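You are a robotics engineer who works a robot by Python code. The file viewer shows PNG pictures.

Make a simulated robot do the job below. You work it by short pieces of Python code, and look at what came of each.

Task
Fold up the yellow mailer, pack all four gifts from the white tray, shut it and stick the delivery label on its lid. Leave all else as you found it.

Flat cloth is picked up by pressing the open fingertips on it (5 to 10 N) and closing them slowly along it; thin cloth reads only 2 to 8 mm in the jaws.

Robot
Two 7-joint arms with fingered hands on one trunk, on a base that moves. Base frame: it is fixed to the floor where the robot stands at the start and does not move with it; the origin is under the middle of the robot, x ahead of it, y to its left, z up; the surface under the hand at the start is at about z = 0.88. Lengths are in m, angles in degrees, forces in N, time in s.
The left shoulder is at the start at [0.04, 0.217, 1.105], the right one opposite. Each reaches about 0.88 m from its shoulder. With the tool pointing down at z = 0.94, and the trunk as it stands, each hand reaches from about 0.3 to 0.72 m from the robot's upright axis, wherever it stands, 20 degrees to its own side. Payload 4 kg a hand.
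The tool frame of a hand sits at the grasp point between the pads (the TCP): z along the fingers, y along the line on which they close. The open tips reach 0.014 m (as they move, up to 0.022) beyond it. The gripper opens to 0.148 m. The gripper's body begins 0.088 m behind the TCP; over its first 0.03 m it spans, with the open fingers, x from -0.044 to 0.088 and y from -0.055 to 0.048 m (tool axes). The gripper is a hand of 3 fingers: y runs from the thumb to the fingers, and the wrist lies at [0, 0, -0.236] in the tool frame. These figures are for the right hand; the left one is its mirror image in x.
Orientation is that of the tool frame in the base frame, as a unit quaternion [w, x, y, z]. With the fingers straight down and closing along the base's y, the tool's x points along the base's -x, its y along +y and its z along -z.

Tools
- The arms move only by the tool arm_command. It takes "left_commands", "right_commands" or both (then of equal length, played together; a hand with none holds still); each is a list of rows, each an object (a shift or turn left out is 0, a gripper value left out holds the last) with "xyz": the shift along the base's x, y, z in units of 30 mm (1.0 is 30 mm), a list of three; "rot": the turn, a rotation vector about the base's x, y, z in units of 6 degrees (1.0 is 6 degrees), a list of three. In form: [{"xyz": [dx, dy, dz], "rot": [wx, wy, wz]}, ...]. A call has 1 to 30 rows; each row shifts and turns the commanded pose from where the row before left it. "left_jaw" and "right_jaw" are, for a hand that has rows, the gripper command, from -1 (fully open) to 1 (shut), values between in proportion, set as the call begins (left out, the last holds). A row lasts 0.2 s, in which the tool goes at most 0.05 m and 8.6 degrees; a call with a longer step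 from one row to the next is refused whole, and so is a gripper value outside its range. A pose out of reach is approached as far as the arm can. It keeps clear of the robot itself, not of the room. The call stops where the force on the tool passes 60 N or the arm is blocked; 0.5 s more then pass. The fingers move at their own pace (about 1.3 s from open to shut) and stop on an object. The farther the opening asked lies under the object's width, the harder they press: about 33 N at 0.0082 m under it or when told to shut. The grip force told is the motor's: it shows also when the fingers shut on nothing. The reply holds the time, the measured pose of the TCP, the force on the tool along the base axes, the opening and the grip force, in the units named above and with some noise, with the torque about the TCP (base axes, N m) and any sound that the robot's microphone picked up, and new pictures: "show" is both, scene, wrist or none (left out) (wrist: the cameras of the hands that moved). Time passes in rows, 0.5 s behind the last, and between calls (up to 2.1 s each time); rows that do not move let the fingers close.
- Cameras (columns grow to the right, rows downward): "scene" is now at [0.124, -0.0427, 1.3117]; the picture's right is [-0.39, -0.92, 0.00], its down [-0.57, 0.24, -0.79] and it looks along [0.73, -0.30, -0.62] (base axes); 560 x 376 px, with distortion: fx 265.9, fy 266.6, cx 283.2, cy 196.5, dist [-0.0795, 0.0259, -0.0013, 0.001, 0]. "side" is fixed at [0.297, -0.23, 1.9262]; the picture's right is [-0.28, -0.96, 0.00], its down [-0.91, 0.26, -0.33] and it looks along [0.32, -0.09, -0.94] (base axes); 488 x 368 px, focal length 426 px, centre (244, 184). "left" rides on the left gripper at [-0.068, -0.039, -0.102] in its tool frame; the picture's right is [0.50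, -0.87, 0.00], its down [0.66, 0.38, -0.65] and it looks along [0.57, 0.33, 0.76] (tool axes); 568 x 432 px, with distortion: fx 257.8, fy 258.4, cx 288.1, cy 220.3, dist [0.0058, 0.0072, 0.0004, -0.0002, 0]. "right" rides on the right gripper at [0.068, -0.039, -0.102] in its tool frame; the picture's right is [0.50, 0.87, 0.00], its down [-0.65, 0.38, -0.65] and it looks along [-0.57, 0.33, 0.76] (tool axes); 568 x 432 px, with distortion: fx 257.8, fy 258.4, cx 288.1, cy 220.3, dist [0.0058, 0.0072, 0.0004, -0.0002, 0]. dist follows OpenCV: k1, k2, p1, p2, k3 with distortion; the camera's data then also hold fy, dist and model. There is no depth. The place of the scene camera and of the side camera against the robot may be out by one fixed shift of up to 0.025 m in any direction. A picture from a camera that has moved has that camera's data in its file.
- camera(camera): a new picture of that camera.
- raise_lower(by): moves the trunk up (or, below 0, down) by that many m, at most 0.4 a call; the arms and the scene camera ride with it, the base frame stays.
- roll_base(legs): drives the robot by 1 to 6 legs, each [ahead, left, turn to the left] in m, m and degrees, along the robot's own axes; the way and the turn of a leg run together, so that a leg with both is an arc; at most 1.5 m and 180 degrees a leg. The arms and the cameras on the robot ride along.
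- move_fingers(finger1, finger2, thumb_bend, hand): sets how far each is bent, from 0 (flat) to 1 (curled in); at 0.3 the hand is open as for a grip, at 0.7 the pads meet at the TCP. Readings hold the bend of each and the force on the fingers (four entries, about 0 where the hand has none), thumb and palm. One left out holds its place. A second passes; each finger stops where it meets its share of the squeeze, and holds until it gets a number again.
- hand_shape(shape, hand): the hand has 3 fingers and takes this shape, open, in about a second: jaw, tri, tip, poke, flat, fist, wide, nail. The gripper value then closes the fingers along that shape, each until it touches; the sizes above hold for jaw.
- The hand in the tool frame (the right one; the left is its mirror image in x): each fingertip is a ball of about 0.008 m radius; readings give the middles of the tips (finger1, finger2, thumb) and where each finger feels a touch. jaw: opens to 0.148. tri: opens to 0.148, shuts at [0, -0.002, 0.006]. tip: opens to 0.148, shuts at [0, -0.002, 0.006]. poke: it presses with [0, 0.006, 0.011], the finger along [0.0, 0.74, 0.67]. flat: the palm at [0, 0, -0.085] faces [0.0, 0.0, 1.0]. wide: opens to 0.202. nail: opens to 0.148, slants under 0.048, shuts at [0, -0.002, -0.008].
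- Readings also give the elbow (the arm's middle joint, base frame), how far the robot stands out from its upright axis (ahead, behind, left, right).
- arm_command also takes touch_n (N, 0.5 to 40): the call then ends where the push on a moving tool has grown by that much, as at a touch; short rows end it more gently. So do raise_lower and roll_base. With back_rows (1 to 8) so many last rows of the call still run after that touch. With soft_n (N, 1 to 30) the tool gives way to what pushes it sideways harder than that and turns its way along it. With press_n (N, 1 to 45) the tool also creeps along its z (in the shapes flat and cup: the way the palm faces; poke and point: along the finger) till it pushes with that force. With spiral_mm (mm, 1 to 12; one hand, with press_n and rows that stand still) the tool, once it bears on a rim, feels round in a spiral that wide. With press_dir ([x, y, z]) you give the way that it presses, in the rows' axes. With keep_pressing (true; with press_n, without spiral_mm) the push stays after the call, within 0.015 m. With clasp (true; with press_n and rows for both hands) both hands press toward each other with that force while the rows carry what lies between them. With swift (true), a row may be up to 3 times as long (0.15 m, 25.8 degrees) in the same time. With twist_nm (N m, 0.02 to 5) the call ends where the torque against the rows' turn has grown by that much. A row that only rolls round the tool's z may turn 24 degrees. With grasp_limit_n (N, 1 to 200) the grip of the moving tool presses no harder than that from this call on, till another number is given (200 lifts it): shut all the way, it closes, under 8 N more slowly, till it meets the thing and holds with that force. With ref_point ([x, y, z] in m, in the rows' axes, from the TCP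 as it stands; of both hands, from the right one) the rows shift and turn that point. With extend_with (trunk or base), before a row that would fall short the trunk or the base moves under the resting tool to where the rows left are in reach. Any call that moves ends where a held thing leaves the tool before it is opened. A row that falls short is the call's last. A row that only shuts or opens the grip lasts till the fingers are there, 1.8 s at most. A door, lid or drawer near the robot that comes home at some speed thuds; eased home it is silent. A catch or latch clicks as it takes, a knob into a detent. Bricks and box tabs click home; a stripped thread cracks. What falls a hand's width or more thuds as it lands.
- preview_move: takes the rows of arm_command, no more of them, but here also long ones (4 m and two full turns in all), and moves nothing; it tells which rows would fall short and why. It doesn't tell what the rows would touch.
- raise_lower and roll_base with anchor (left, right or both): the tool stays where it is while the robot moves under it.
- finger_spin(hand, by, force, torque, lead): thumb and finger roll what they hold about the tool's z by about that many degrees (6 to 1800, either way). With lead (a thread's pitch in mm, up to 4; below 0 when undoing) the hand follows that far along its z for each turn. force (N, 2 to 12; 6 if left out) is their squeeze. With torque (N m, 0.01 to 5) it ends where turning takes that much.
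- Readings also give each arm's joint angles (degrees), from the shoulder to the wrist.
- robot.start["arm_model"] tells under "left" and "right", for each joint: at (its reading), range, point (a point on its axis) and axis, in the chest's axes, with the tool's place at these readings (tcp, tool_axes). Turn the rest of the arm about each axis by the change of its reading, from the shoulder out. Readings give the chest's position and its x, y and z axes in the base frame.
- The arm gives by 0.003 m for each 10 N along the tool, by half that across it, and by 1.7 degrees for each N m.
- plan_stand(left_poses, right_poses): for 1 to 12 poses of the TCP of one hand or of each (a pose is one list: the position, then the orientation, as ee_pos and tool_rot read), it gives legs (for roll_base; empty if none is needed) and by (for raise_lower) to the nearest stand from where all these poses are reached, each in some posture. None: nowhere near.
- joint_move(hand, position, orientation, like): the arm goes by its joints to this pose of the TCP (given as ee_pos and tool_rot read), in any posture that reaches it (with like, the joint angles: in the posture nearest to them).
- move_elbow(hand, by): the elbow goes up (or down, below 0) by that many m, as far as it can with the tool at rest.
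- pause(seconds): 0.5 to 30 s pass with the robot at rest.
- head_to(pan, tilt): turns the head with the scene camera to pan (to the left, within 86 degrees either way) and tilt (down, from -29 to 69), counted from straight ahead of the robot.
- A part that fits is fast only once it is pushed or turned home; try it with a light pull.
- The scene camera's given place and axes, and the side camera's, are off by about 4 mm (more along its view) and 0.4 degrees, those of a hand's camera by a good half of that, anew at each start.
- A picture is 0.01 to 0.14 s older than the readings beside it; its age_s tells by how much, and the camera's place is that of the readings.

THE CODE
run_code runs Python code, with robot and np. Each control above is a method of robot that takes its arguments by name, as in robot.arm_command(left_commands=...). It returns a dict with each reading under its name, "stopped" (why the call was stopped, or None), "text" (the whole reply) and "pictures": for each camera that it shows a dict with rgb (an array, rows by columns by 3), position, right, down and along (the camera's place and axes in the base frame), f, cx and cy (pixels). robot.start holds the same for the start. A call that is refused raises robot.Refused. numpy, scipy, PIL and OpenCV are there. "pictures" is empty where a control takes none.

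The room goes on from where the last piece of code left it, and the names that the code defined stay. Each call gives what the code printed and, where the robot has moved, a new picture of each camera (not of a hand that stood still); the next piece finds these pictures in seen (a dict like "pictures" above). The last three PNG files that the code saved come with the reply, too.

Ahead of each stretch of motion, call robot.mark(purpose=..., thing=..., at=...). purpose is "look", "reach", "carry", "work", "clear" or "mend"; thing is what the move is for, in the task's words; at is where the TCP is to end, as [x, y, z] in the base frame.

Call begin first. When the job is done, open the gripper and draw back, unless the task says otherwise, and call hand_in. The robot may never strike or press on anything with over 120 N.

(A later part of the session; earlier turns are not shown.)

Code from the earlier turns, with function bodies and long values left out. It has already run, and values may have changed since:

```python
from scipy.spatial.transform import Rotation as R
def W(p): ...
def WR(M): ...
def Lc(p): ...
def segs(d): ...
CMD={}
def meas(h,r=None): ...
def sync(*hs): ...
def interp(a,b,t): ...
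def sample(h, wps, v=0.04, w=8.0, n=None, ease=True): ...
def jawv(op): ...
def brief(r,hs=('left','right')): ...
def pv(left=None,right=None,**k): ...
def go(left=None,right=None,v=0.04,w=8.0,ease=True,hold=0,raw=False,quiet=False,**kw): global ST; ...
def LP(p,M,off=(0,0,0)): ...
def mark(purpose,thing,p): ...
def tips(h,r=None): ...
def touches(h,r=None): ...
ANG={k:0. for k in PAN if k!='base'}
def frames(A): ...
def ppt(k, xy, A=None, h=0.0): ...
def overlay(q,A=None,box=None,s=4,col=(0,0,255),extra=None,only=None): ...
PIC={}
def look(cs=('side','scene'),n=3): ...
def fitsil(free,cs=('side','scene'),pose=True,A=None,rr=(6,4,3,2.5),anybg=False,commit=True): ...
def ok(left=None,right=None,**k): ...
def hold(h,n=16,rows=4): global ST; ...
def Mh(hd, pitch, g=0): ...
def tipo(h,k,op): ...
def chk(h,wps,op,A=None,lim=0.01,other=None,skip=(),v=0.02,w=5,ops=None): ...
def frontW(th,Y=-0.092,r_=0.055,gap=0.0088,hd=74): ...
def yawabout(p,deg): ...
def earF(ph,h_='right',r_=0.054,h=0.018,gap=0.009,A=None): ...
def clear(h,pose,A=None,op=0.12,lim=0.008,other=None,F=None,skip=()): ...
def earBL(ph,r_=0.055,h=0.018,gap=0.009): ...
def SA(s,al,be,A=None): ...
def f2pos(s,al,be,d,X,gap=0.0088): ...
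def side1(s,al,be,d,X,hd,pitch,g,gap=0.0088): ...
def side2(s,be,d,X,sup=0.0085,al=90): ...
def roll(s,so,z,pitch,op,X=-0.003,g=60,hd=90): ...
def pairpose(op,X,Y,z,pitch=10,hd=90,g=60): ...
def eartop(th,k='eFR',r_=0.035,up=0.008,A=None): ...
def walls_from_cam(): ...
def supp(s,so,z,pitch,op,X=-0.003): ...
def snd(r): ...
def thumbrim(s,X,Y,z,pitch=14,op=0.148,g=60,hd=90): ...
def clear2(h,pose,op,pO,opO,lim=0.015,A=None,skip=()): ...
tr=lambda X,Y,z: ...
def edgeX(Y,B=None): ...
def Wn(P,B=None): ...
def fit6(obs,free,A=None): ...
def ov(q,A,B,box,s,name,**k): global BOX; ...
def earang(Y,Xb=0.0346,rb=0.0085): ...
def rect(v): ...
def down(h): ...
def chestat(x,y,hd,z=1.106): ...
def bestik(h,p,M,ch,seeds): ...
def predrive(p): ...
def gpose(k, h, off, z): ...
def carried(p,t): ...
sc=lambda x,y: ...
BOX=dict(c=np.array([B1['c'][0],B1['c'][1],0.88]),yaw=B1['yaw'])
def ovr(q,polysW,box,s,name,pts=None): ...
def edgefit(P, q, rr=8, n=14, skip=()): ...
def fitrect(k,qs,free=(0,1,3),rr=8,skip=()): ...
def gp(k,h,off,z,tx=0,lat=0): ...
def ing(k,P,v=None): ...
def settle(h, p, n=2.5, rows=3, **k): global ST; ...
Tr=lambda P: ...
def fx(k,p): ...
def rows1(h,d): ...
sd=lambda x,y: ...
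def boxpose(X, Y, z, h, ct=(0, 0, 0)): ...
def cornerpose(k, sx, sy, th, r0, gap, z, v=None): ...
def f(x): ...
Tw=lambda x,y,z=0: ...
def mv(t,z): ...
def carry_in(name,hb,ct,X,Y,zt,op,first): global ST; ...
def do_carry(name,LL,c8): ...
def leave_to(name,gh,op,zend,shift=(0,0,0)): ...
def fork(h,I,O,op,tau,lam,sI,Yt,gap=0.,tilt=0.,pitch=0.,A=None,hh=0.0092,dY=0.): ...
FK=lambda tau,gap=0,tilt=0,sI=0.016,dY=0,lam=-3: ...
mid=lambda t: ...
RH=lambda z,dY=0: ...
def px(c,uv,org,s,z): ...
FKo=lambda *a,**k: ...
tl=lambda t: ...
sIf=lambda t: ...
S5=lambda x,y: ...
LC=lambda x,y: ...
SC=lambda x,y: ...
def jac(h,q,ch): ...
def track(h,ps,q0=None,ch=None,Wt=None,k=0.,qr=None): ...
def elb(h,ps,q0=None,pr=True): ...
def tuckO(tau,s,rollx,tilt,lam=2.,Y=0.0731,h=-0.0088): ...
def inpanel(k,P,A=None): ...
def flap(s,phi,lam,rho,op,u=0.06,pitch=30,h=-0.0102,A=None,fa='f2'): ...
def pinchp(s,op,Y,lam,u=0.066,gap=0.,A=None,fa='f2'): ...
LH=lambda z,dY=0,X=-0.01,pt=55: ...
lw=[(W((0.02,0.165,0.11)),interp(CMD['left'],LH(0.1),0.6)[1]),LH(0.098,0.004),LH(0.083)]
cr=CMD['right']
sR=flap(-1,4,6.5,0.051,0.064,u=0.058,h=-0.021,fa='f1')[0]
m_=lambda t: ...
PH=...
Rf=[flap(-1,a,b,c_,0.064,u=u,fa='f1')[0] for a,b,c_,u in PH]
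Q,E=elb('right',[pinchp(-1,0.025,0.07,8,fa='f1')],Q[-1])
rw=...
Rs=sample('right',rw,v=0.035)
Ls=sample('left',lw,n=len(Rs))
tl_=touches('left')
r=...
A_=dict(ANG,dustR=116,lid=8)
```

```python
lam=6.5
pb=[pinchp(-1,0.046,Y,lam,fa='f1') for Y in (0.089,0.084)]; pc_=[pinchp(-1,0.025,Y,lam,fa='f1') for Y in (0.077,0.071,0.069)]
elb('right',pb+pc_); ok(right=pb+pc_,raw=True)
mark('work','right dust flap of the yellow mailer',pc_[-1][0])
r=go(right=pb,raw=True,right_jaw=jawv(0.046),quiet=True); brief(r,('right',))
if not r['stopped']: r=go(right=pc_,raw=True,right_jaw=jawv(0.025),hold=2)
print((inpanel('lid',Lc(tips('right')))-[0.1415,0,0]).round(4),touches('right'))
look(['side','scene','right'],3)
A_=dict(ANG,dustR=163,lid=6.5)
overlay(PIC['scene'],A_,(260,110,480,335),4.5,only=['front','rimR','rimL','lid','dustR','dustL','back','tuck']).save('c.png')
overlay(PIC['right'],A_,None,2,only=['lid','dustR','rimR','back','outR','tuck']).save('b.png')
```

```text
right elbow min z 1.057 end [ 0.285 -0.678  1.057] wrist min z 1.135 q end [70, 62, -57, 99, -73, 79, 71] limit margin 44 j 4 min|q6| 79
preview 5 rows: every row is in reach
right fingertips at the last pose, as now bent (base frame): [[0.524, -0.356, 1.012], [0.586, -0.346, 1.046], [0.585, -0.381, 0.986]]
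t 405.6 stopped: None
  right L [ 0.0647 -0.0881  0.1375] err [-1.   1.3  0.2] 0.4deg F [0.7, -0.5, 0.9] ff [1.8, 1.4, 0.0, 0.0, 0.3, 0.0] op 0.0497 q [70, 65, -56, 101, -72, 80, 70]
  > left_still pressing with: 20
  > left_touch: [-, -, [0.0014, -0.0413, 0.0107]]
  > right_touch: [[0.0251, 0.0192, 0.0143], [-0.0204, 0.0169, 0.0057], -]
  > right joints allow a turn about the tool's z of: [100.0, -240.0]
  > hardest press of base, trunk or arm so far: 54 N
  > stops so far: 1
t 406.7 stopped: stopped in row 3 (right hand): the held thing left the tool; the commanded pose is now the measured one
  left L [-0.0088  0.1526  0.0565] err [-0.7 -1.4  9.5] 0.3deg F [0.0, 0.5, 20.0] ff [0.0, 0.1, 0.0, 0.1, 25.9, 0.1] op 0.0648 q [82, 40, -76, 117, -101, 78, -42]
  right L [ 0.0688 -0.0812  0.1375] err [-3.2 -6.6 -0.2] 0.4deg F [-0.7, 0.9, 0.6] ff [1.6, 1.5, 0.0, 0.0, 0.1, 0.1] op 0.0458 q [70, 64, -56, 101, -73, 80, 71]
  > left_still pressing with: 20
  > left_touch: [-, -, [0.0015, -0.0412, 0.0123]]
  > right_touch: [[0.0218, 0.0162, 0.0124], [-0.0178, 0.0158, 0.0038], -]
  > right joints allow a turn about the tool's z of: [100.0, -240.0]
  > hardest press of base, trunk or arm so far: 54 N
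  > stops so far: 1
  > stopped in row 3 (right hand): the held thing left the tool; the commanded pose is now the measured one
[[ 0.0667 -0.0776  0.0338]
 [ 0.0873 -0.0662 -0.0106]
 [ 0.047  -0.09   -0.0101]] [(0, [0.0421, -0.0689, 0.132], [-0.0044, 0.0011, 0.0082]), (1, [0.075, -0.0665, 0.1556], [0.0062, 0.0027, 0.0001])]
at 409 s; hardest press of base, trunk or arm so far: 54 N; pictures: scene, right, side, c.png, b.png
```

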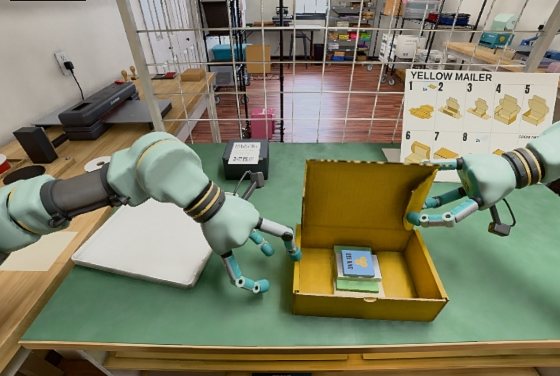

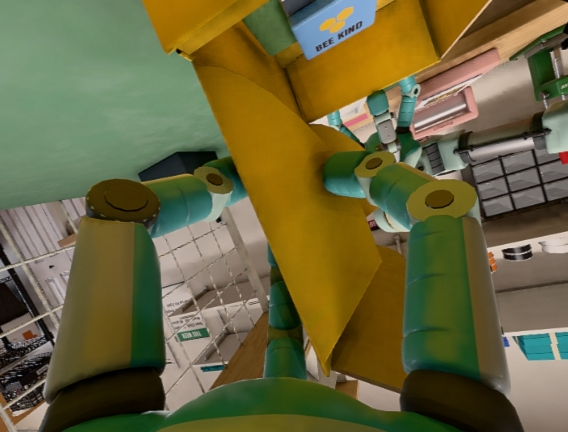

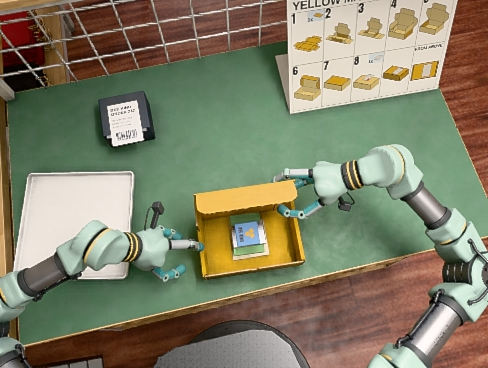

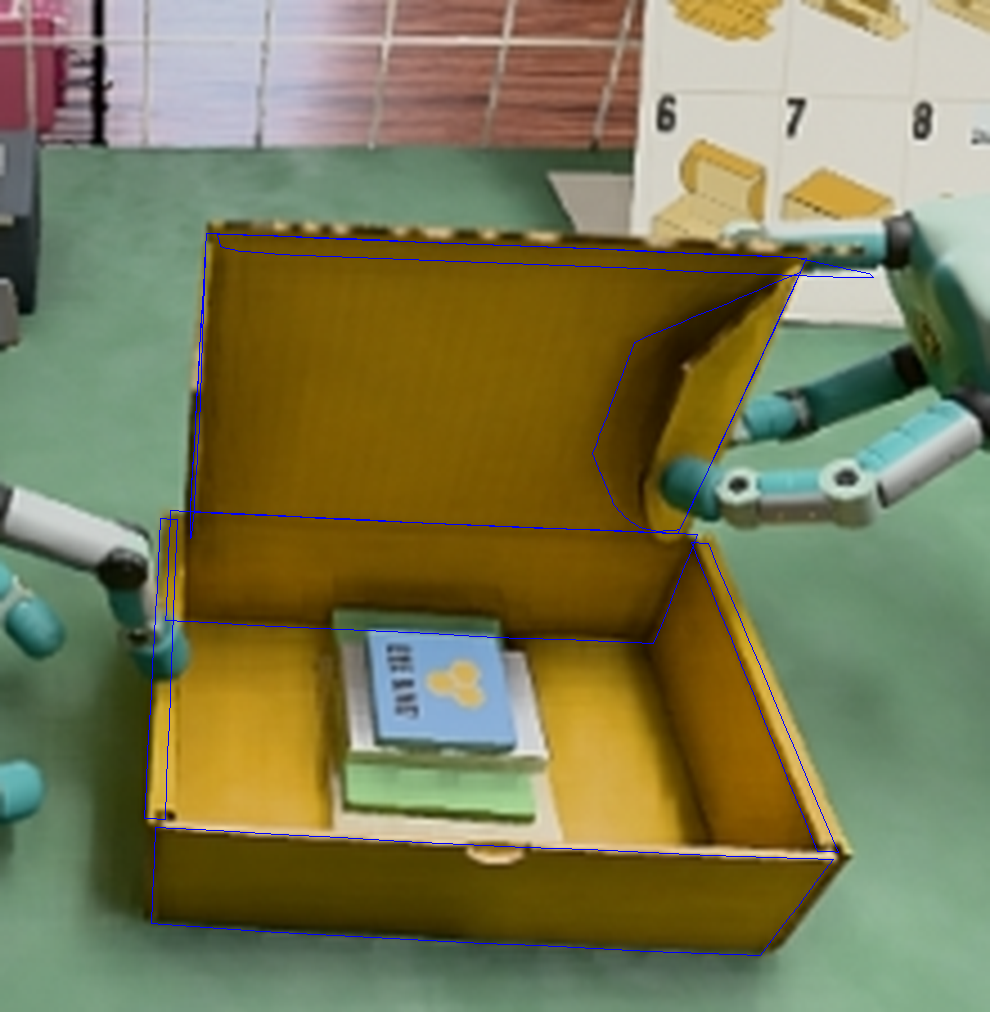

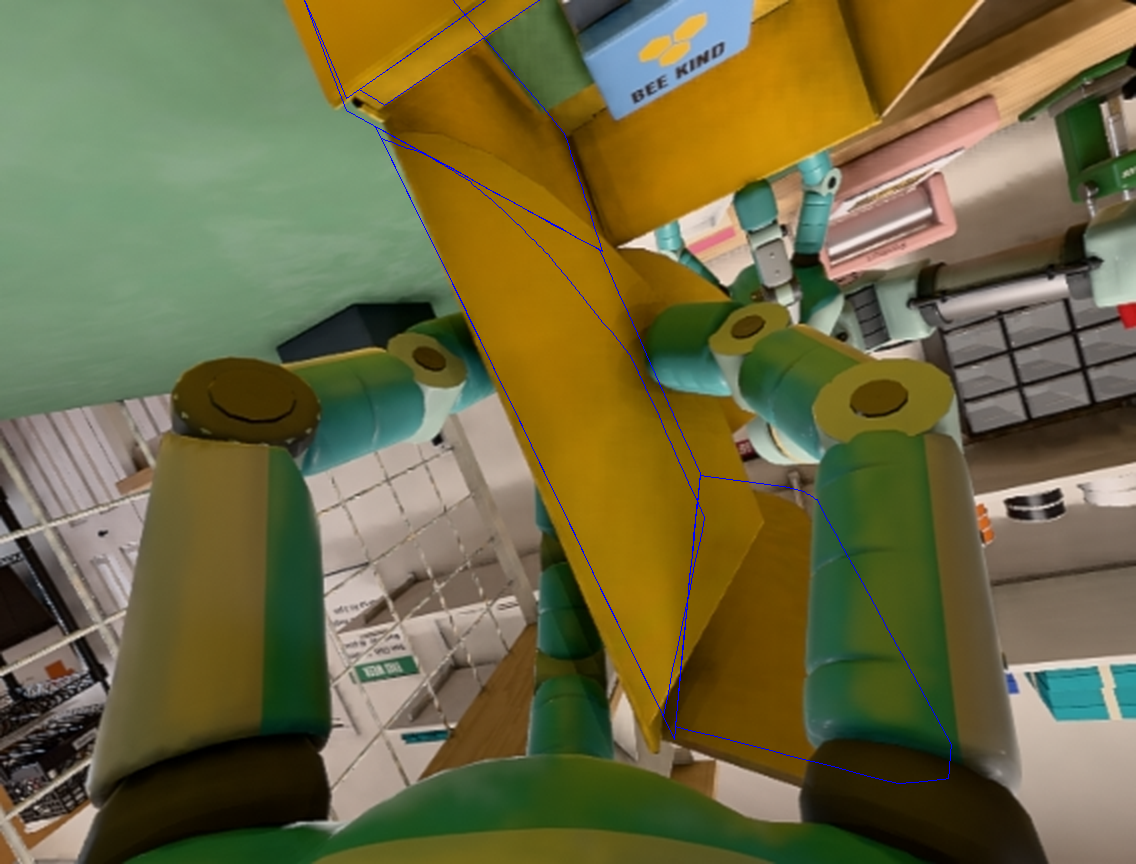

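```python
mark('work','right dust flap of the yellow mailer',pc_[-1][0])
r=go(right=pc_[1:],raw=True,right_jaw=jawv(0.025),hold=5)
print((inpanel('lid',Lc(tips('right')))-[0.1415,0,0]).round(4),touches('right'))
look(['side','scene','right'],3)
A_=dict(ANG,dustR=163,lid=6.5)
overlay(PIC['scene'],A_,(260,110,480,335),4.5,only=['front','rimR','rimL','lid','dustR','dustL','back','tuck']).save('c.png')
overlay(PIC['right'],A_,None,2,only=['lid','dustR','rimR','back','outR','tuck']).save('b.png')
```

```text
t 411.0 stopped: None
  left L [-0.0096  0.153   0.0556] err [-1.5 -0.8  8.6] 0.3deg F [-0.4, 0.0, 21.1] ff [0.0, 0.0, 0.0, 0.1, 27.7, 0.0] op 0.0641 q [82, 40, -76, 117, -101, 78, -42]
  right L [ 0.071  -0.0743  0.138 ] err [-0.1 -0.1  0.3] 0.4deg F [0.7, 1.5, -0.5] ff [1.9, 1.9, 0.1, 0.0, 0.5, 0.0] op 0.0299 q [70, 63, -56, 101, -73, 79, 71]
  > left_mean force: [-0.27, -0.22, 20.6]
  > left_still pressing with: 20
  > left_touch: [-, -, [0.0001, -0.0394, 0.0125]]
  > right_mean force: [-0.2, -0.41, 0.25]
  > right_touch: [[0.0121, 0.0075, 0.0064], [-0.0087, 0.0111, 0.0031], [0.0054, -0.0145, 0.0027]]
  > right joints allow a turn about the tool's z of: [100.0, -240.0]
  > hardest press of base, trunk or arm so far: 54 N
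  > stops so far: 1
[[ 0.067  -0.0713  0.0215]
 [ 0.0802 -0.0654 -0.008 ]
 [ 0.0542 -0.078  -0.0068]] [(0, [0.057, -0.0685, 0.1342], [-0.0056, -0.0022, 0.0027]), (1, [0.0722, -0.0647, 0.1487], [0.0063, 0.0038, 0.0007]), (2, [0.0746, -0.0795, 0.1236], [0.0049, 0.0025, -0.0016])]
at 411 s; hardest press of base, trunk or arm so far: 54 N; pictures: scene, right, side, c.png, b.png
```

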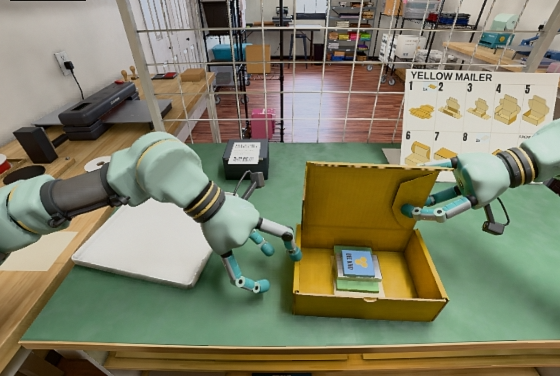

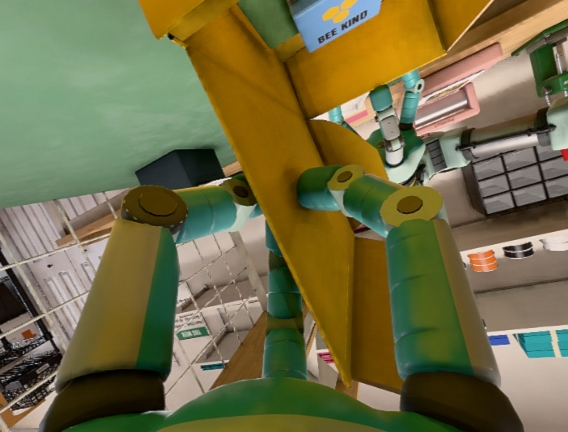

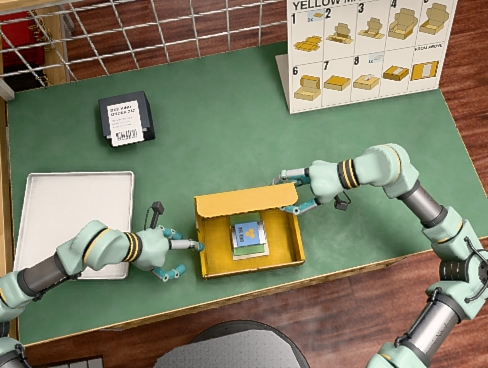

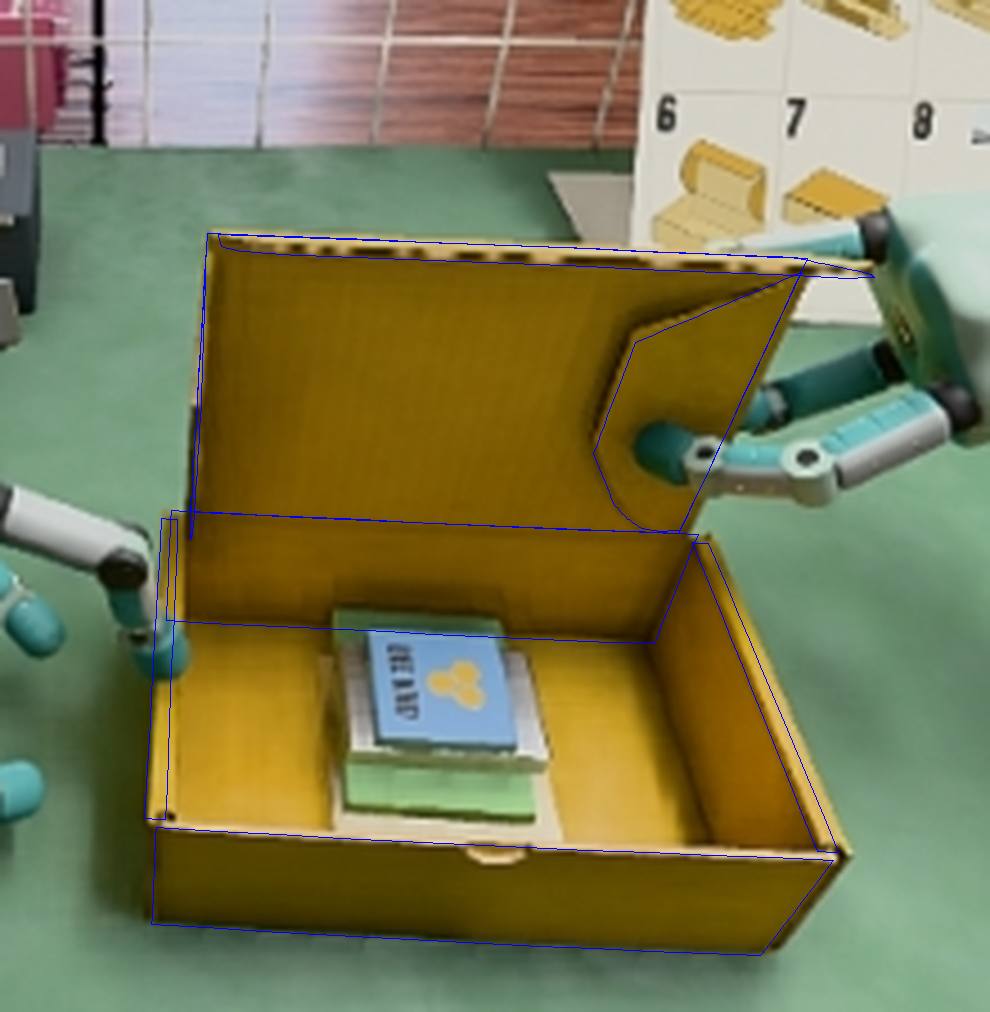

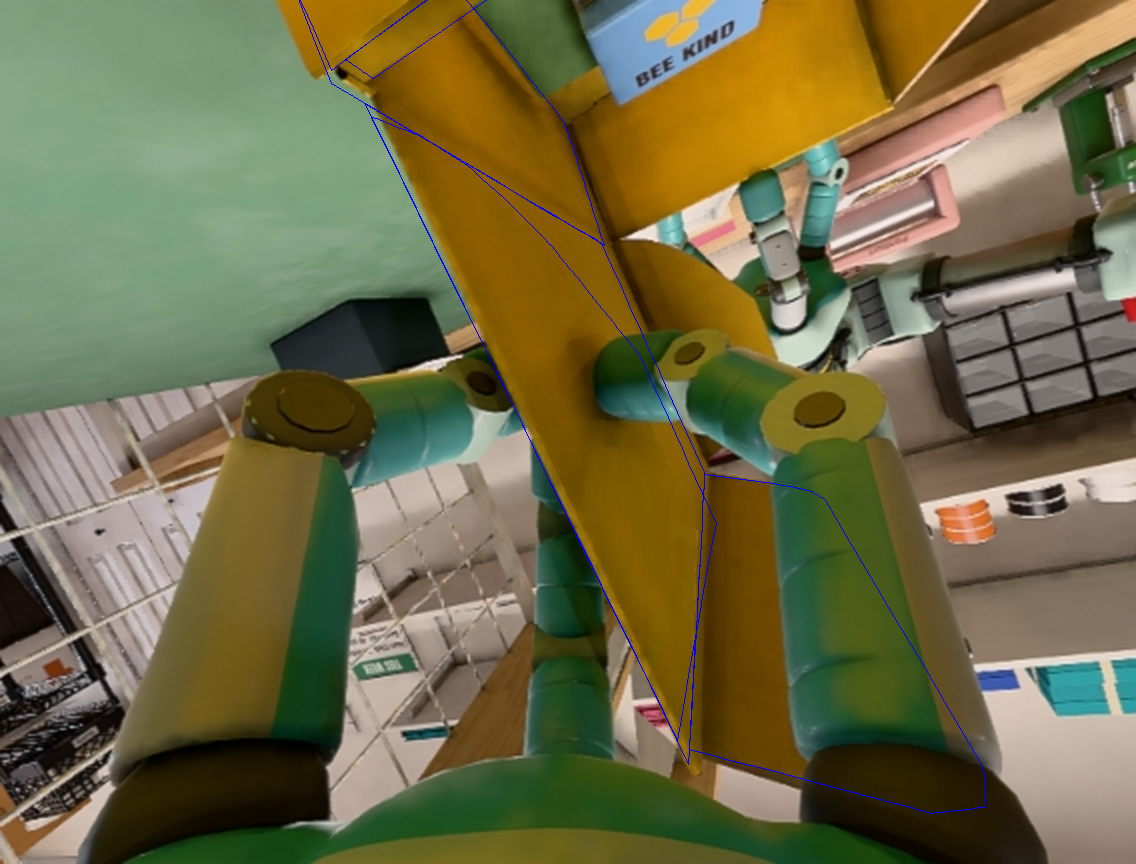

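```python
OPC=0.078
def closeM(tx=25,ty=40):
    z=np.array([np.tan(np.radians(tx)),np.tan(np.radians(ty)),-1.]); z/=np.linalg.norm(z); n=np.array([0.386,0,0.922]); e=-(n-z*(n@z)); e/=np.linalg.norm(e)
    a=tipo('right','f1',OPC)*[1,1,0]; a/=np.linalg.norm(a); return np.c_[e,np.cross(z,e),z]@np.c_[a,np.cross([0,0,1.],a),[0,0,1.]].T
MC=closeM()
def cl(lam,tau,s,h=-0.0092,Y=0.02,d=(0,0,0)):
    A=dict(ANG,lid=lam,tuck=tau); return LP(ppt('tuck',(0.2853+s,Y),A,h)+np.array(d),MC,tipo('right','f1',OPC)),A
ANG.update(dustR=90,lid=6.5,tuck=60)
CP=[(6.5,60,0.05),(16,60,0.05),(26,62,0.049),(35,70,0.047),(43,84,0.045),(50,98,0.043),(56,107,0.042),(61,110,0.041),(66,109,0.041),(71,105,0.041)]
Cs=[cl(*x)[0] for x in CP]
for x in CP:
    ps,A=cl(*x); print(x,Lc(ps[0]).round(3),'tip',ppt('tuck',(0.3477,0),A).round(4),clear2('right',ps,OPC,meas('left'),0.064,lim=0.01,A=A))
r1=[pinchp(-1,OPC,Y,6.5,gap=0.008,fa='f1') for Y in (0.08,0.098,0.118,0.138)]
top=cl(6.5,60,0.05,h=-0.022)[0]; m_=lambda t:interp(r1[-1],top,t)[1]
up=[(W((0.052,-0.17,0.165)),m_(0.2)),(W((0.048,-0.155,0.25)),m_(0.55)),(W((0.05,-0.07,0.295)),m_(0.9)),(top[0]+[0,-0.015,0.006],m_(1)),top]
print(Lc(r1[-1][0]),Lc(top[0]),np.degrees(R.from_matrix(top[1]@r1[-1][1].T).magnitude()))
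c=CMD['right']; CMD['right']=r1[-1]; chk('right',up,OPC,ANG,lim=0.015); Us=sample('right',up,v=0.04); CMD['right']=c
Q,E=elb('right',r1+Us); Q,E=elb('right',Cs,Q[-1])
fin=[cl(71,105,0.041,d=d)[0] for d in ((-0.014,0,-0.002),(-0.02,0,-0.02),(-0.023,0,-0.042))]; Q,E=elb('right',fin,Q[-1])
for p_,l_ in zip(fin,(71,80,92)): print([Lc(p_[0]+p_[1]@tipo('right',k,OPC)).round(3).tolist() for k in('f1','f2','th')],clear('right',p_,dict(ANG,lid=l_,tuck=95),OPC,0.01))
pv(right=r1+Us+Cs+fin,raw=True);
```

```text
(6.5, 60, 0.05) [0.056 0.034 0.277] tip [0.0114 0.     0.24  ] {'f1m-tuck': 9, 'f1d-tuck': 2, 'f1T-tuck': 1, 'f2T-other cam': 144}
(16, 60, 0.05) [0.028 0.034 0.266] tip [-0.016   0.      0.2268] {'f1d-tuck': 2, 'f1T-tuck': 1, 'f2T-other cam': 141}
(26, 62, 0.049) [0.001 0.034 0.248] tip [-0.0422  0.      0.2061] {'f1d-tuck': 3, 'f1T-tuck': 1, 'f1T-other thm': 134}
(35, 70, 0.047) [-0.018  0.034  0.224] tip [-0.0609  0.      0.1772] {'f1d-tuck': 3, 'f1T-tuck': 1, 'f2T-other palm': 120}
(43, 84, 0.045) [-0.029  0.034  0.195] tip [-0.0677  0.      0.1434] {'f1d-tuck': 3, 'f1T-tuck': 1, 'f2T-other thm': 101}
(50, 98, 0.043) [-0.031  0.034  0.17 ] tip [-0.0643  0.      0.1151] {'f1d-tuck': 3, 'f1T-tuck': 1, 'f2T-other thm': 83}
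(56, 107, 0.042) [-0.032  0.034  0.153] tip [-0.0594  0.      0.0961] {'f1d-tuck': 3, 'f1T-tuck': 1, 'f2T-other thm': 71}
(61, 110, 0.041) [-0.033  0.034  0.14 ] tip [-0.0581  0.      0.0834] {'f2T-lid': 9, 'cam-lid': 7, 'f1d-tuck': 2, 'f1T-tuck': 1, 'f2T-tuck': 9, 'cam-tuck': 7, 'f2T-other thm': 64}
(66, 109, 0.041) [-0.037  0.034  0.128] tip [-0.0599  0.      0.0717] {'f2T-lid': 9, 'cam-lid': 6, 'f1d-tuck': 2, 'f1T-tuck': 1, 'f2T-tuck': 9, 'cam-tuck': 6, 'cam-dustR': 10, 'f2T-other thm': 60}
(71, 105, 0.041) [-0.041  0.034  0.117] tip [-0.064   0.      0.0601] {'f1d-front': 7, 'f1T-front': 5, 'f2T-lid': 9, 'thT-lid': 8, 'cam-lid': 6, 'f1d-tuck': 2, 'f1T-tuck': 1, 'f2T-tuck': 9, 'cam-tuck': 6, 'cam-dustR': 9, 'f2T-other thm': 58}
[ 0.0658 -0.1432  0.1373] [0.0617 0.0344 0.2884] 51.96583772728475
right 17 steps; near: {'f1d-tuck': (12, 9), 'f1T-tuck': (8, 9)}
right elbow min z 1.058 end [ 0.38  -0.599  1.179] wrist min z 1.135 q end [102, 42, -59, 109, -109, 97, 71] limit margin 34 j 4 min|q6| 80
right elbow min z 1.078 end [ 0.347 -0.639  1.078] wrist min z 1.167 q end [80, 51, -61, 145, -127, 85, 97] limit margin -1 j 4 min|q6| 85
right elbow min z 1.052 end [ 0.339 -0.642  1.052] wrist min z 1.125 q end [74, 52, -65, 151, -137, 84, 102] limit margin -7 j 4 min|q6| 84
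[[-0.085, 0.02, 0.08], [-0.064, 0.075, 0.136], [-0.01, 0.019, 0.114]] {'f1d-front': 9, 'f1T-front': 7, 'f2T-lid': 8, 'thd-lid': 3, 'thT-lid': 1, 'cam-lid': 8, 'f1d-tuck': 8, 'f1T-tuck': 6, 'f2T-tuck': 8, 'cam-tuck': 8}
[[-0.091, 0.02, 0.062], [-0.07, 0.075, 0.118], [-0.016, 0.019, 0.096]] {'f1d-front': 9, 'f1T-front': 8, 'thd-lid': 0, 'thT-lid': -3}
[[-0.094, 0.02, 0.04], [-0.073, 0.075, 0.096], [-0.019, 0.019, 0.074]] {'thd-lid': -2, 'thT-lid': -5}
preview 27 rows: right hand would fall short: row 24, 25, 26, 27 (row 24: joint 4 at its end (1 is at the shoulder); short by 0.013 m and 0.0 degrees; the last pose is in reach with the trunk moved by -0.15 m; with extend_with the robot looks for a place from which the rows are in reach)
right fingertips at the last pose, as now bent (base frame): [[0.436, -0.245, 0.943], [0.445, -0.233, 0.96], [0.456, -0.247, 0.954]]
at 411 s; hardest press of base, trunk or arm so far: 54 N; pictures: scene, side
```

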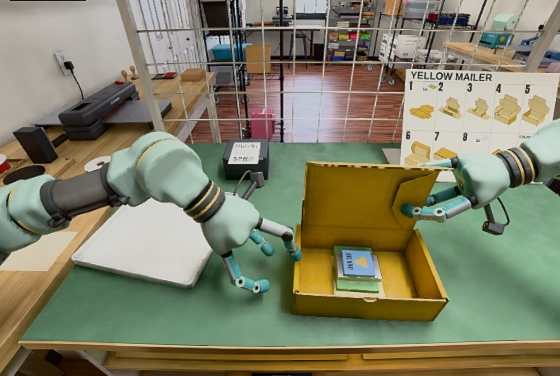

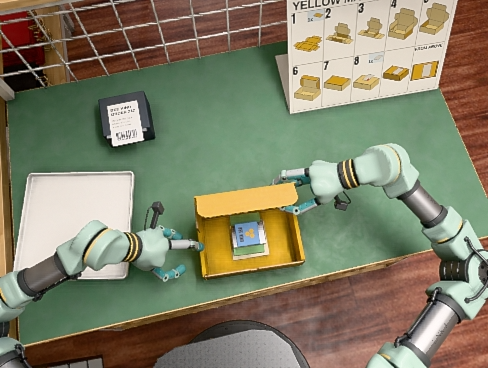

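```python
import itertools
for tx,ty,op,YA in itertools.product((5,12),(25,35),(0.09,0.1),(0.01,)):
    OPC=op; MC=closeM(tx,ty); Cs=[cl(*x,Y=YA)[0] for x in CP]; top=cl(6.5,60,0.05,h=-0.022,Y=YA)[0]
    fin=[cl(71,105,0.041,Y=YA,d=d)[0] for d in ((-0.014,0,-0.002),(-0.023,0,-0.036))]
    Q,E=track('right',r1+[interp(r1[-1],top,t) for t in (0.33,0.66,1)]+Cs+fin)
    ps,A=cl(*CP[-1],Y=YA); p0_,A0=cl(*CP[0],Y=YA)
    print(tx,ty,op,'q4max',Q[:,3].max().round(),'q5',Q[-1].round().tolist(),'elb',E[:,2].min().round(3),{k:v for k,v in clear2('right',ps,op,meas('left'),0.064,lim=0.02,A=A).items() if k[:2]!='f1' and 'tuck' not in k and k[2] in 'Tm-'},{k:v for k,v in clear('right',p0_,A0,op,0.012).items()},[Lc(ps[0]+ps[1]@tipo('right',k,op)).round(3).tolist() for k in('f2','th')])
```

```text
5 25 0.09 q4max 134.0 q5 [86.0, 44.0, -72.0, 134.0, -117.0, 94.0, 88.0] elb 1.058 {'f2m-lid': 17, 'f2T-lid': -3, 'thm-lid': 16, 'thT-lid': -4, 'f2T-dustL': 9, 'f2T-other thm': 38} {'f1d-tuck': 3, 'f1T-tuck': 1} [[-0.041, 0.088, 0.121], [0.019, 0.023, 0.096]]
5 25 0.1 q4max 134.0 q5 [86.0, 43.0, -72.0, 134.0, -117.0, 94.0, 87.0] elb 1.058 {'f2T-lid': 1, 'thT-lid': 0, 'f2T-dustL': 5, 'f2T-other thm': 32} {'f1d-tuck': 3, 'f1T-tuck': 1} [[-0.038, 0.095, 0.125], [0.028, 0.024, 0.097]]
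5 35 0.09 q4max 137.0 q5 [79.0, 49.0, -66.0, 137.0, -113.0, 84.0, 78.0] elb 1.058 {'f2T-lid': 5, 'thT-lid': 3, 'f2T-dustL': 17, 'f2T-other thm': 54} {'f1d-tuck': 3, 'f1T-tuck': 1} [[-0.055, 0.083, 0.135], [0.015, 0.033, 0.106]]
5 35 0.1 q4max 136.0 q5 [80.0, 49.0, -67.0, 136.0, -112.0, 84.0, 78.0] elb 1.058 {'f2T-lid': 10, 'thT-lid': 8, 'f2T-dustL': 16, 'f2T-other thm': 50} {'f1d-tuck': 3, 'f1T-tuck': 1} [[-0.054, 0.09, 0.14], [0.023, 0.035, 0.108]]
12 25 0.09 q4max 140.0 q5 [87.0, 45.0, -73.0, 140.0, -123.0, 94.0, 98.0] elb 1.058 {'f2T-lid': 2, 'thT-lid': 1, 'f2T-dustL': 15, 'f2T-other thm': 39} {'f1d-tuck': 3, 'f1T-tuck': 1} [[-0.034, 0.083, 0.124], [0.019, 0.011, 0.102]]
12 25 0.1 q4max 139.0 q5 [88.0, 44.0, -73.0, 139.0, -123.0, 94.0, 98.0] elb 1.058 {'f2T-lid': 7, 'thT-lid': 6, 'f2T-dustL': 12, 'f2T-other thm': 34} {'f1d-tuck': 3, 'f1T-tuck': 1} [[-0.03, 0.09, 0.128], [0.027, 0.011, 0.104]]
12 35 0.09 q4max 141.0 q5 [81.0, 51.0, -68.0, 141.0, -119.0, 83.0, 89.0] elb 1.058 {'f2T-lid': 8, 'thT-lid': 7, 'f2T-other thm': 53} {'f1d-tuck': 3, 'f1T-tuck': 1} [[-0.049, 0.081, 0.137], [0.016, 0.022, 0.109]]
12 35 0.1 q4max 141.0 q5 [81.0, 50.0, -68.0, 141.0, -119.0, 84.0, 89.0] elb 1.058 {'f2T-lid': 13, 'thT-lid': 12, 'f2T-dustL': 19, 'f2T-other thm': 48} {'f1d-tuck': 3, 'f1T-tuck': 1} [[-0.047, 0.087, 0.142], [0.024, 0.023, 0.112]]
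at 411 s; hardest press of base, trunk or arm so far: 54 N; pictures: none, as the robot has not moved
```

```python
OPC=0.098; MC=closeM(7,35); YA=0.015
r1=[pinchp(-1,0.064,Y,6.5,gap=0.004,fa='f1') for Y in (0.079,0.096,0.114,0.134)]
top=cl(6.5,60,0.05,h=-0.022,Y=YA)[0]; m_=lambda t:interp(r1[-1],top,t)[1]
r2=(W((0.058,-0.168,0.16)),m_(0.15))
elb('right',r1+[r2]); ok(right=r1+[r2],raw=True)
mark('clear','right dust flap of the yellow mailer',r2[0])
r=go(right=r1+[r2],raw=True,right_jaw=jawv(0.064),grasp_limit_n=40)
look(['side','scene','right','left'],3); a,b=fitsil(['lid','dustR'])
overlay(PIC['scene'],ANG,(260,110,480,335),4.5,only=['front','rimR','rimL','lid','dustR','dustL','back','tuck']).save('c.png')
overlay(PIC['side'],ANG,(150,140,370,290),5,only=['front','rimR','rimL','lid','dustR','dustL','back','tuck']).save('b.png')
```

```text
right elbow min z 1.058 end [ 0.247 -0.698  1.082] wrist min z 1.135 q end [75, 69, -56, 91, -75, 97, 50] limit margin 44 j 4 min|q6| 79
preview 5 rows: every row is in reach
right fingertips at the last pose, as now bent (base frame): [[0.525, -0.456, 1.036], [0.544, -0.454, 1.047], [0.546, -0.463, 1.032]]
t 414.0 stopped: None
  left L [-0.0097  0.1526  0.0556] err [-1.6 -1.2  8.6] 0.3deg F [-0.8, -0.1, 21.2] ff [0.0, 0.1, 0.0, 0.1, 27.0, 0.0] op 0.0642 q [82, 40, -76, 117, -101, 78, -42]
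  right L [ 0.0583 -0.1684  0.1605] err [ 0.2 -0.4  0.5] 0.4deg F [1.0, 0.2, -0.7] ff [0.0, 0.0, 0.0, 0.0, 0.0, 0.0] op 0.0629 q [74, 70, -56, 92, -75, 97, 50]
  > left_still pressing with: 20
  > left_touch: [-, -, [0.0022, -0.0393, 0.0119]]
  > right joints allow a turn about the tool's z of: [120.0, -220.0]
  > hardest press of base, trunk or arm so far: 54 N
  > stops so far: 1
{'lid': '7.7±0.1', 'dustR': '85.0±0.4', 'dx': '-0.9±0.2', 'dy': '0.1±0.2', 'dyaw': '0.6±0.1'} [('side', 297), ('scene', 250)] rms 0.88
at 414 s; hardest press of base, trunk or arm so far: 54 N; pictures: scene, right, side, c.png, b.png
```

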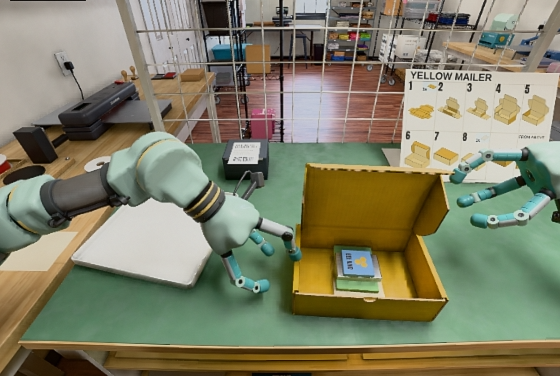

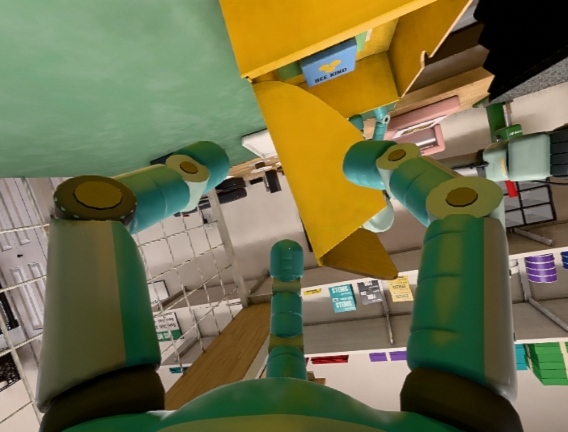

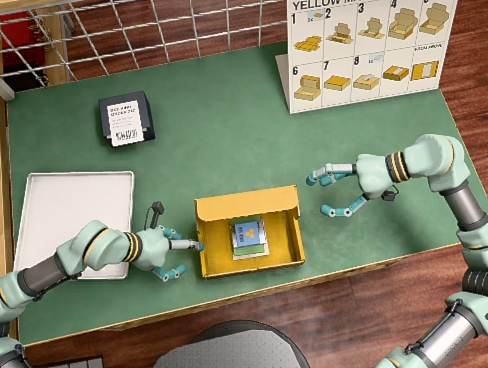

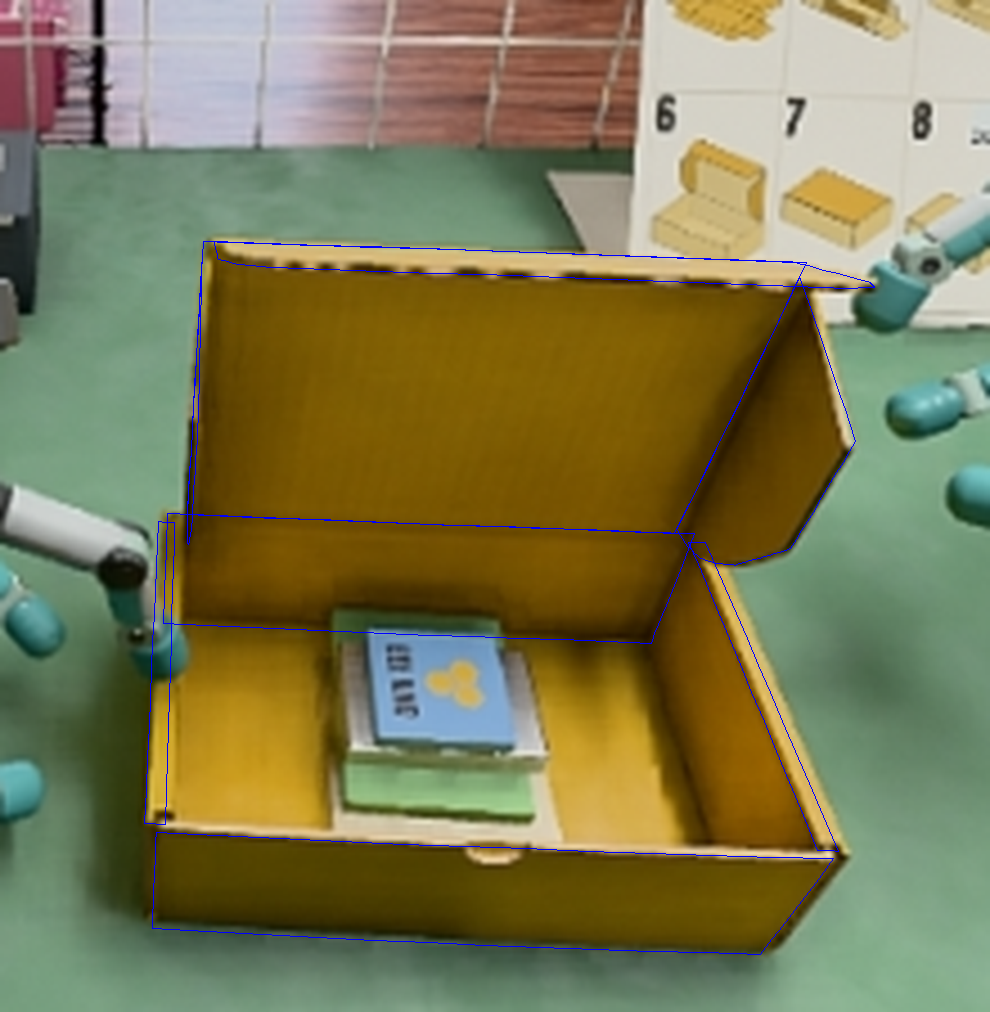

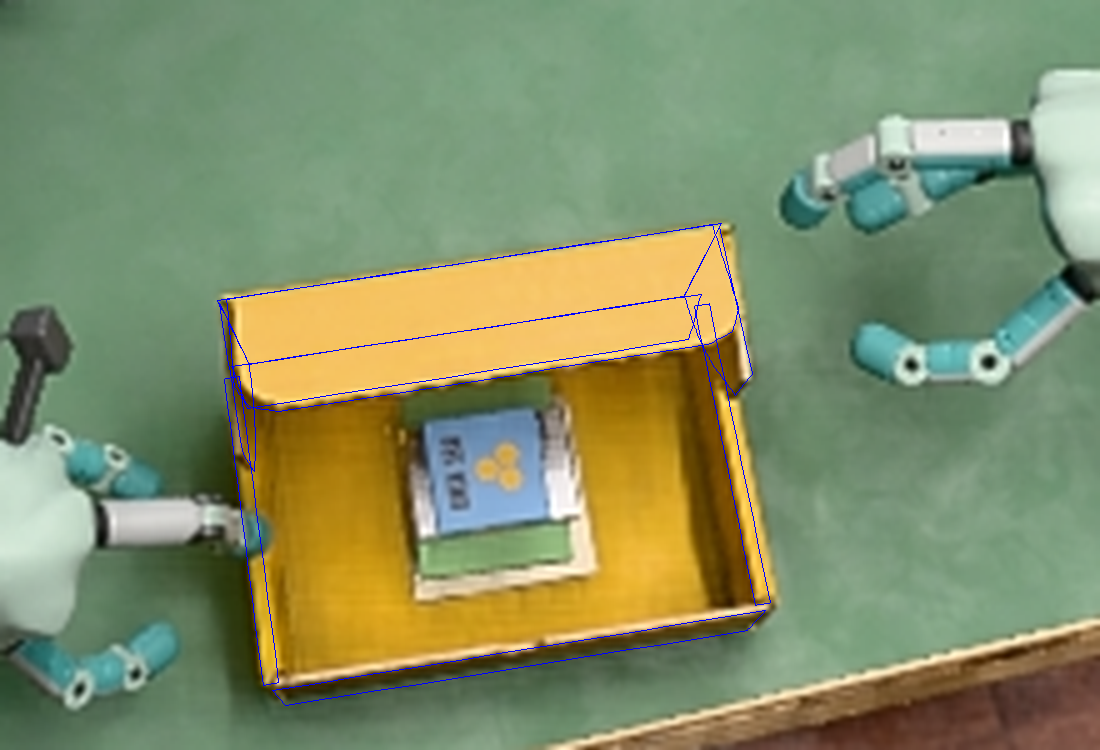

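```python
BOX.update(c=np.array([0.5040,-0.2855,0.88]),yaw=-7.7); ANG.update(lid=8.3,dustR=88,tuck=60)
CP=[(8.3,60,0.05),(17,60,0.05),(26,62,0.049),(33,68,0.048),(40,78,0.046)]
Cs=[cl(*x,Y=YA)[0] for x in CP]; top=cl(8.3,60,0.05,h=-0.02,Y=YA)[0]; m_=lambda t:interp(CMD['right'],top,t)[1]
up=[(W((0.055,-0.168,0.25)),m_(0.5)),(W((0.055,-0.09,0.3)),m_(0.9)),(top[0]+[0.002,-0.025,0.012],m_(1)),top]
chk('right',up,OPC,ANG,lim=0.015); Us=sample('right',up,v=0.04)
print(Lc(top[0])); elb('right',Us+Cs); ok(right=Us+Cs,raw=True)
for x in CP: ps,A=cl(*x,Y=YA); print(clear('right',ps,A,OPC,0.01))
```

```text
right 17 steps; near: {'f1d-tuck': (14, 16), 'f1T-tuck': (11, 16)}
[0.0622 0.0447 0.2835]
right elbow min z 1.089 end [ 0.389 -0.599  1.131] wrist min z 1.192 q end [92, 42, -55, 121, -106, 102, 70] limit margin 22 j 4 min|q6| 100
preview 15 rows: every row is in reach
right fingertips at the last pose, as now bent (base frame): [[0.463, -0.255, 1.061], [0.483, -0.203, 1.101], [0.53, -0.249, 1.079]]
{'f1d-tuck': 3, 'f1T-tuck': 1}
{'f1d-tuck': 3, 'f1T-tuck': 1}
{'f1d-tuck': 4, 'f1T-tuck': 1}
{'f1d-tuck': 4, 'f1T-tuck': 1}
{'f1d-tuck': 3, 'f1T-tuck': 1}
at 414 s; hardest press of base, trunk or arm so far: 54 N; pictures: scene, side
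```

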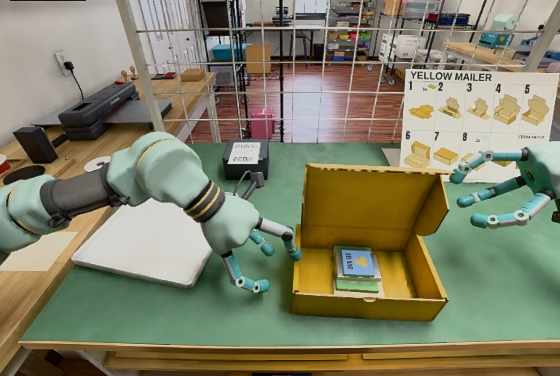

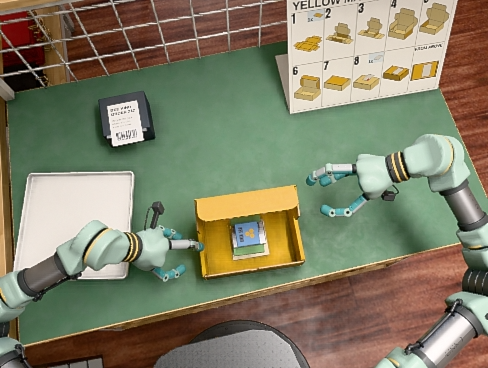

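```python
CP=[(8.3,61,0.049),(13,61,0.049),(19,61,0.049),(25,62,0.0485),(31,66,0.048),(36,72,0.047),(40,78,0.046)]
Cs=[cl(*x,Y=YA)[0] for x in CP]
ok(right=Us+Cs,raw=True)
mark('work','lid of the yellow mailer',Cs[-1][0])
r=go(right=Us+Cs,raw=True,right_jaw=jawv(OPC)); print(r['right_elbow'],Lc(tips('right')).round(4),touches('right'))
look(['side','scene','right','left'],2); A_=dict(ANG,lid=40,tuck=78)
overlay(PIC['scene'],A_,(260,110,480,335),4.5,only=['front','rimR','rimL','lid','dustR','dustL','back','tuck']).save('c.png')
overlay(PIC['left'],A_,(180,0,568,280),2.8,only=['front','rimL','lid','dustL','tuck']).save('b.png')
overlay(PIC['right'],A_,None,2,only=['front','rimR','lid','dustR','tuck']).save('a.png')
```

```text
preview 17 rows: every row is in reach
right fingertips at the last pose, as now bent (base frame): [[0.463, -0.255, 1.061], [0.483, -0.203, 1.101], [0.53, -0.249, 1.079]]
t 417.9 stopped: None
  left L [-0.0099  0.1546  0.0555] err [-1.6 -0.7  8.5] 0.3deg F [-0.7, -2.1, 19.3] ff [0.0, 0.0, 0.0, 0.1, 28.9, 0.1] op 0.0641 q [82, 40, -76, 117, -101, 78, -42]
  right L [-0.0189  0.0456  0.2067] err [0.4 0.9 2.1] 0.3deg F [-0.9, 1.3, 2.2] ff [2.1, 0.1, 0.1, 0.1, 0.2, 0.0] op 0.0982 q [92, 42, -55, 122, -105, 102, 71]
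  > left_still pressing with: 20
  > left_touch: [-, -, [0.0006, -0.0411, 0.0129]]
  > right_touch: [[0.0535, 0.0253, 0.0148], -, -]
  > right joints allow a turn about the tool's z of: [130.0, -240.0]
  > hardest press of base, trunk or arm so far: 54 N
  > stops so far: 1
[0.3907, -0.6033, 1.137] [[-0.0566  0.0163  0.1745]
 [-0.0374  0.0947  0.2305]
 [ 0.0375  0.0369  0.2001]] [(0, [-0.0525, 0.0169, 0.1646], [0.0044, -0.0042, 0.0088])]
at 418 s; hardest press of base, trunk or arm so far: 54 N; pictures: scene, right, side, c.png, b.png, a.png
```

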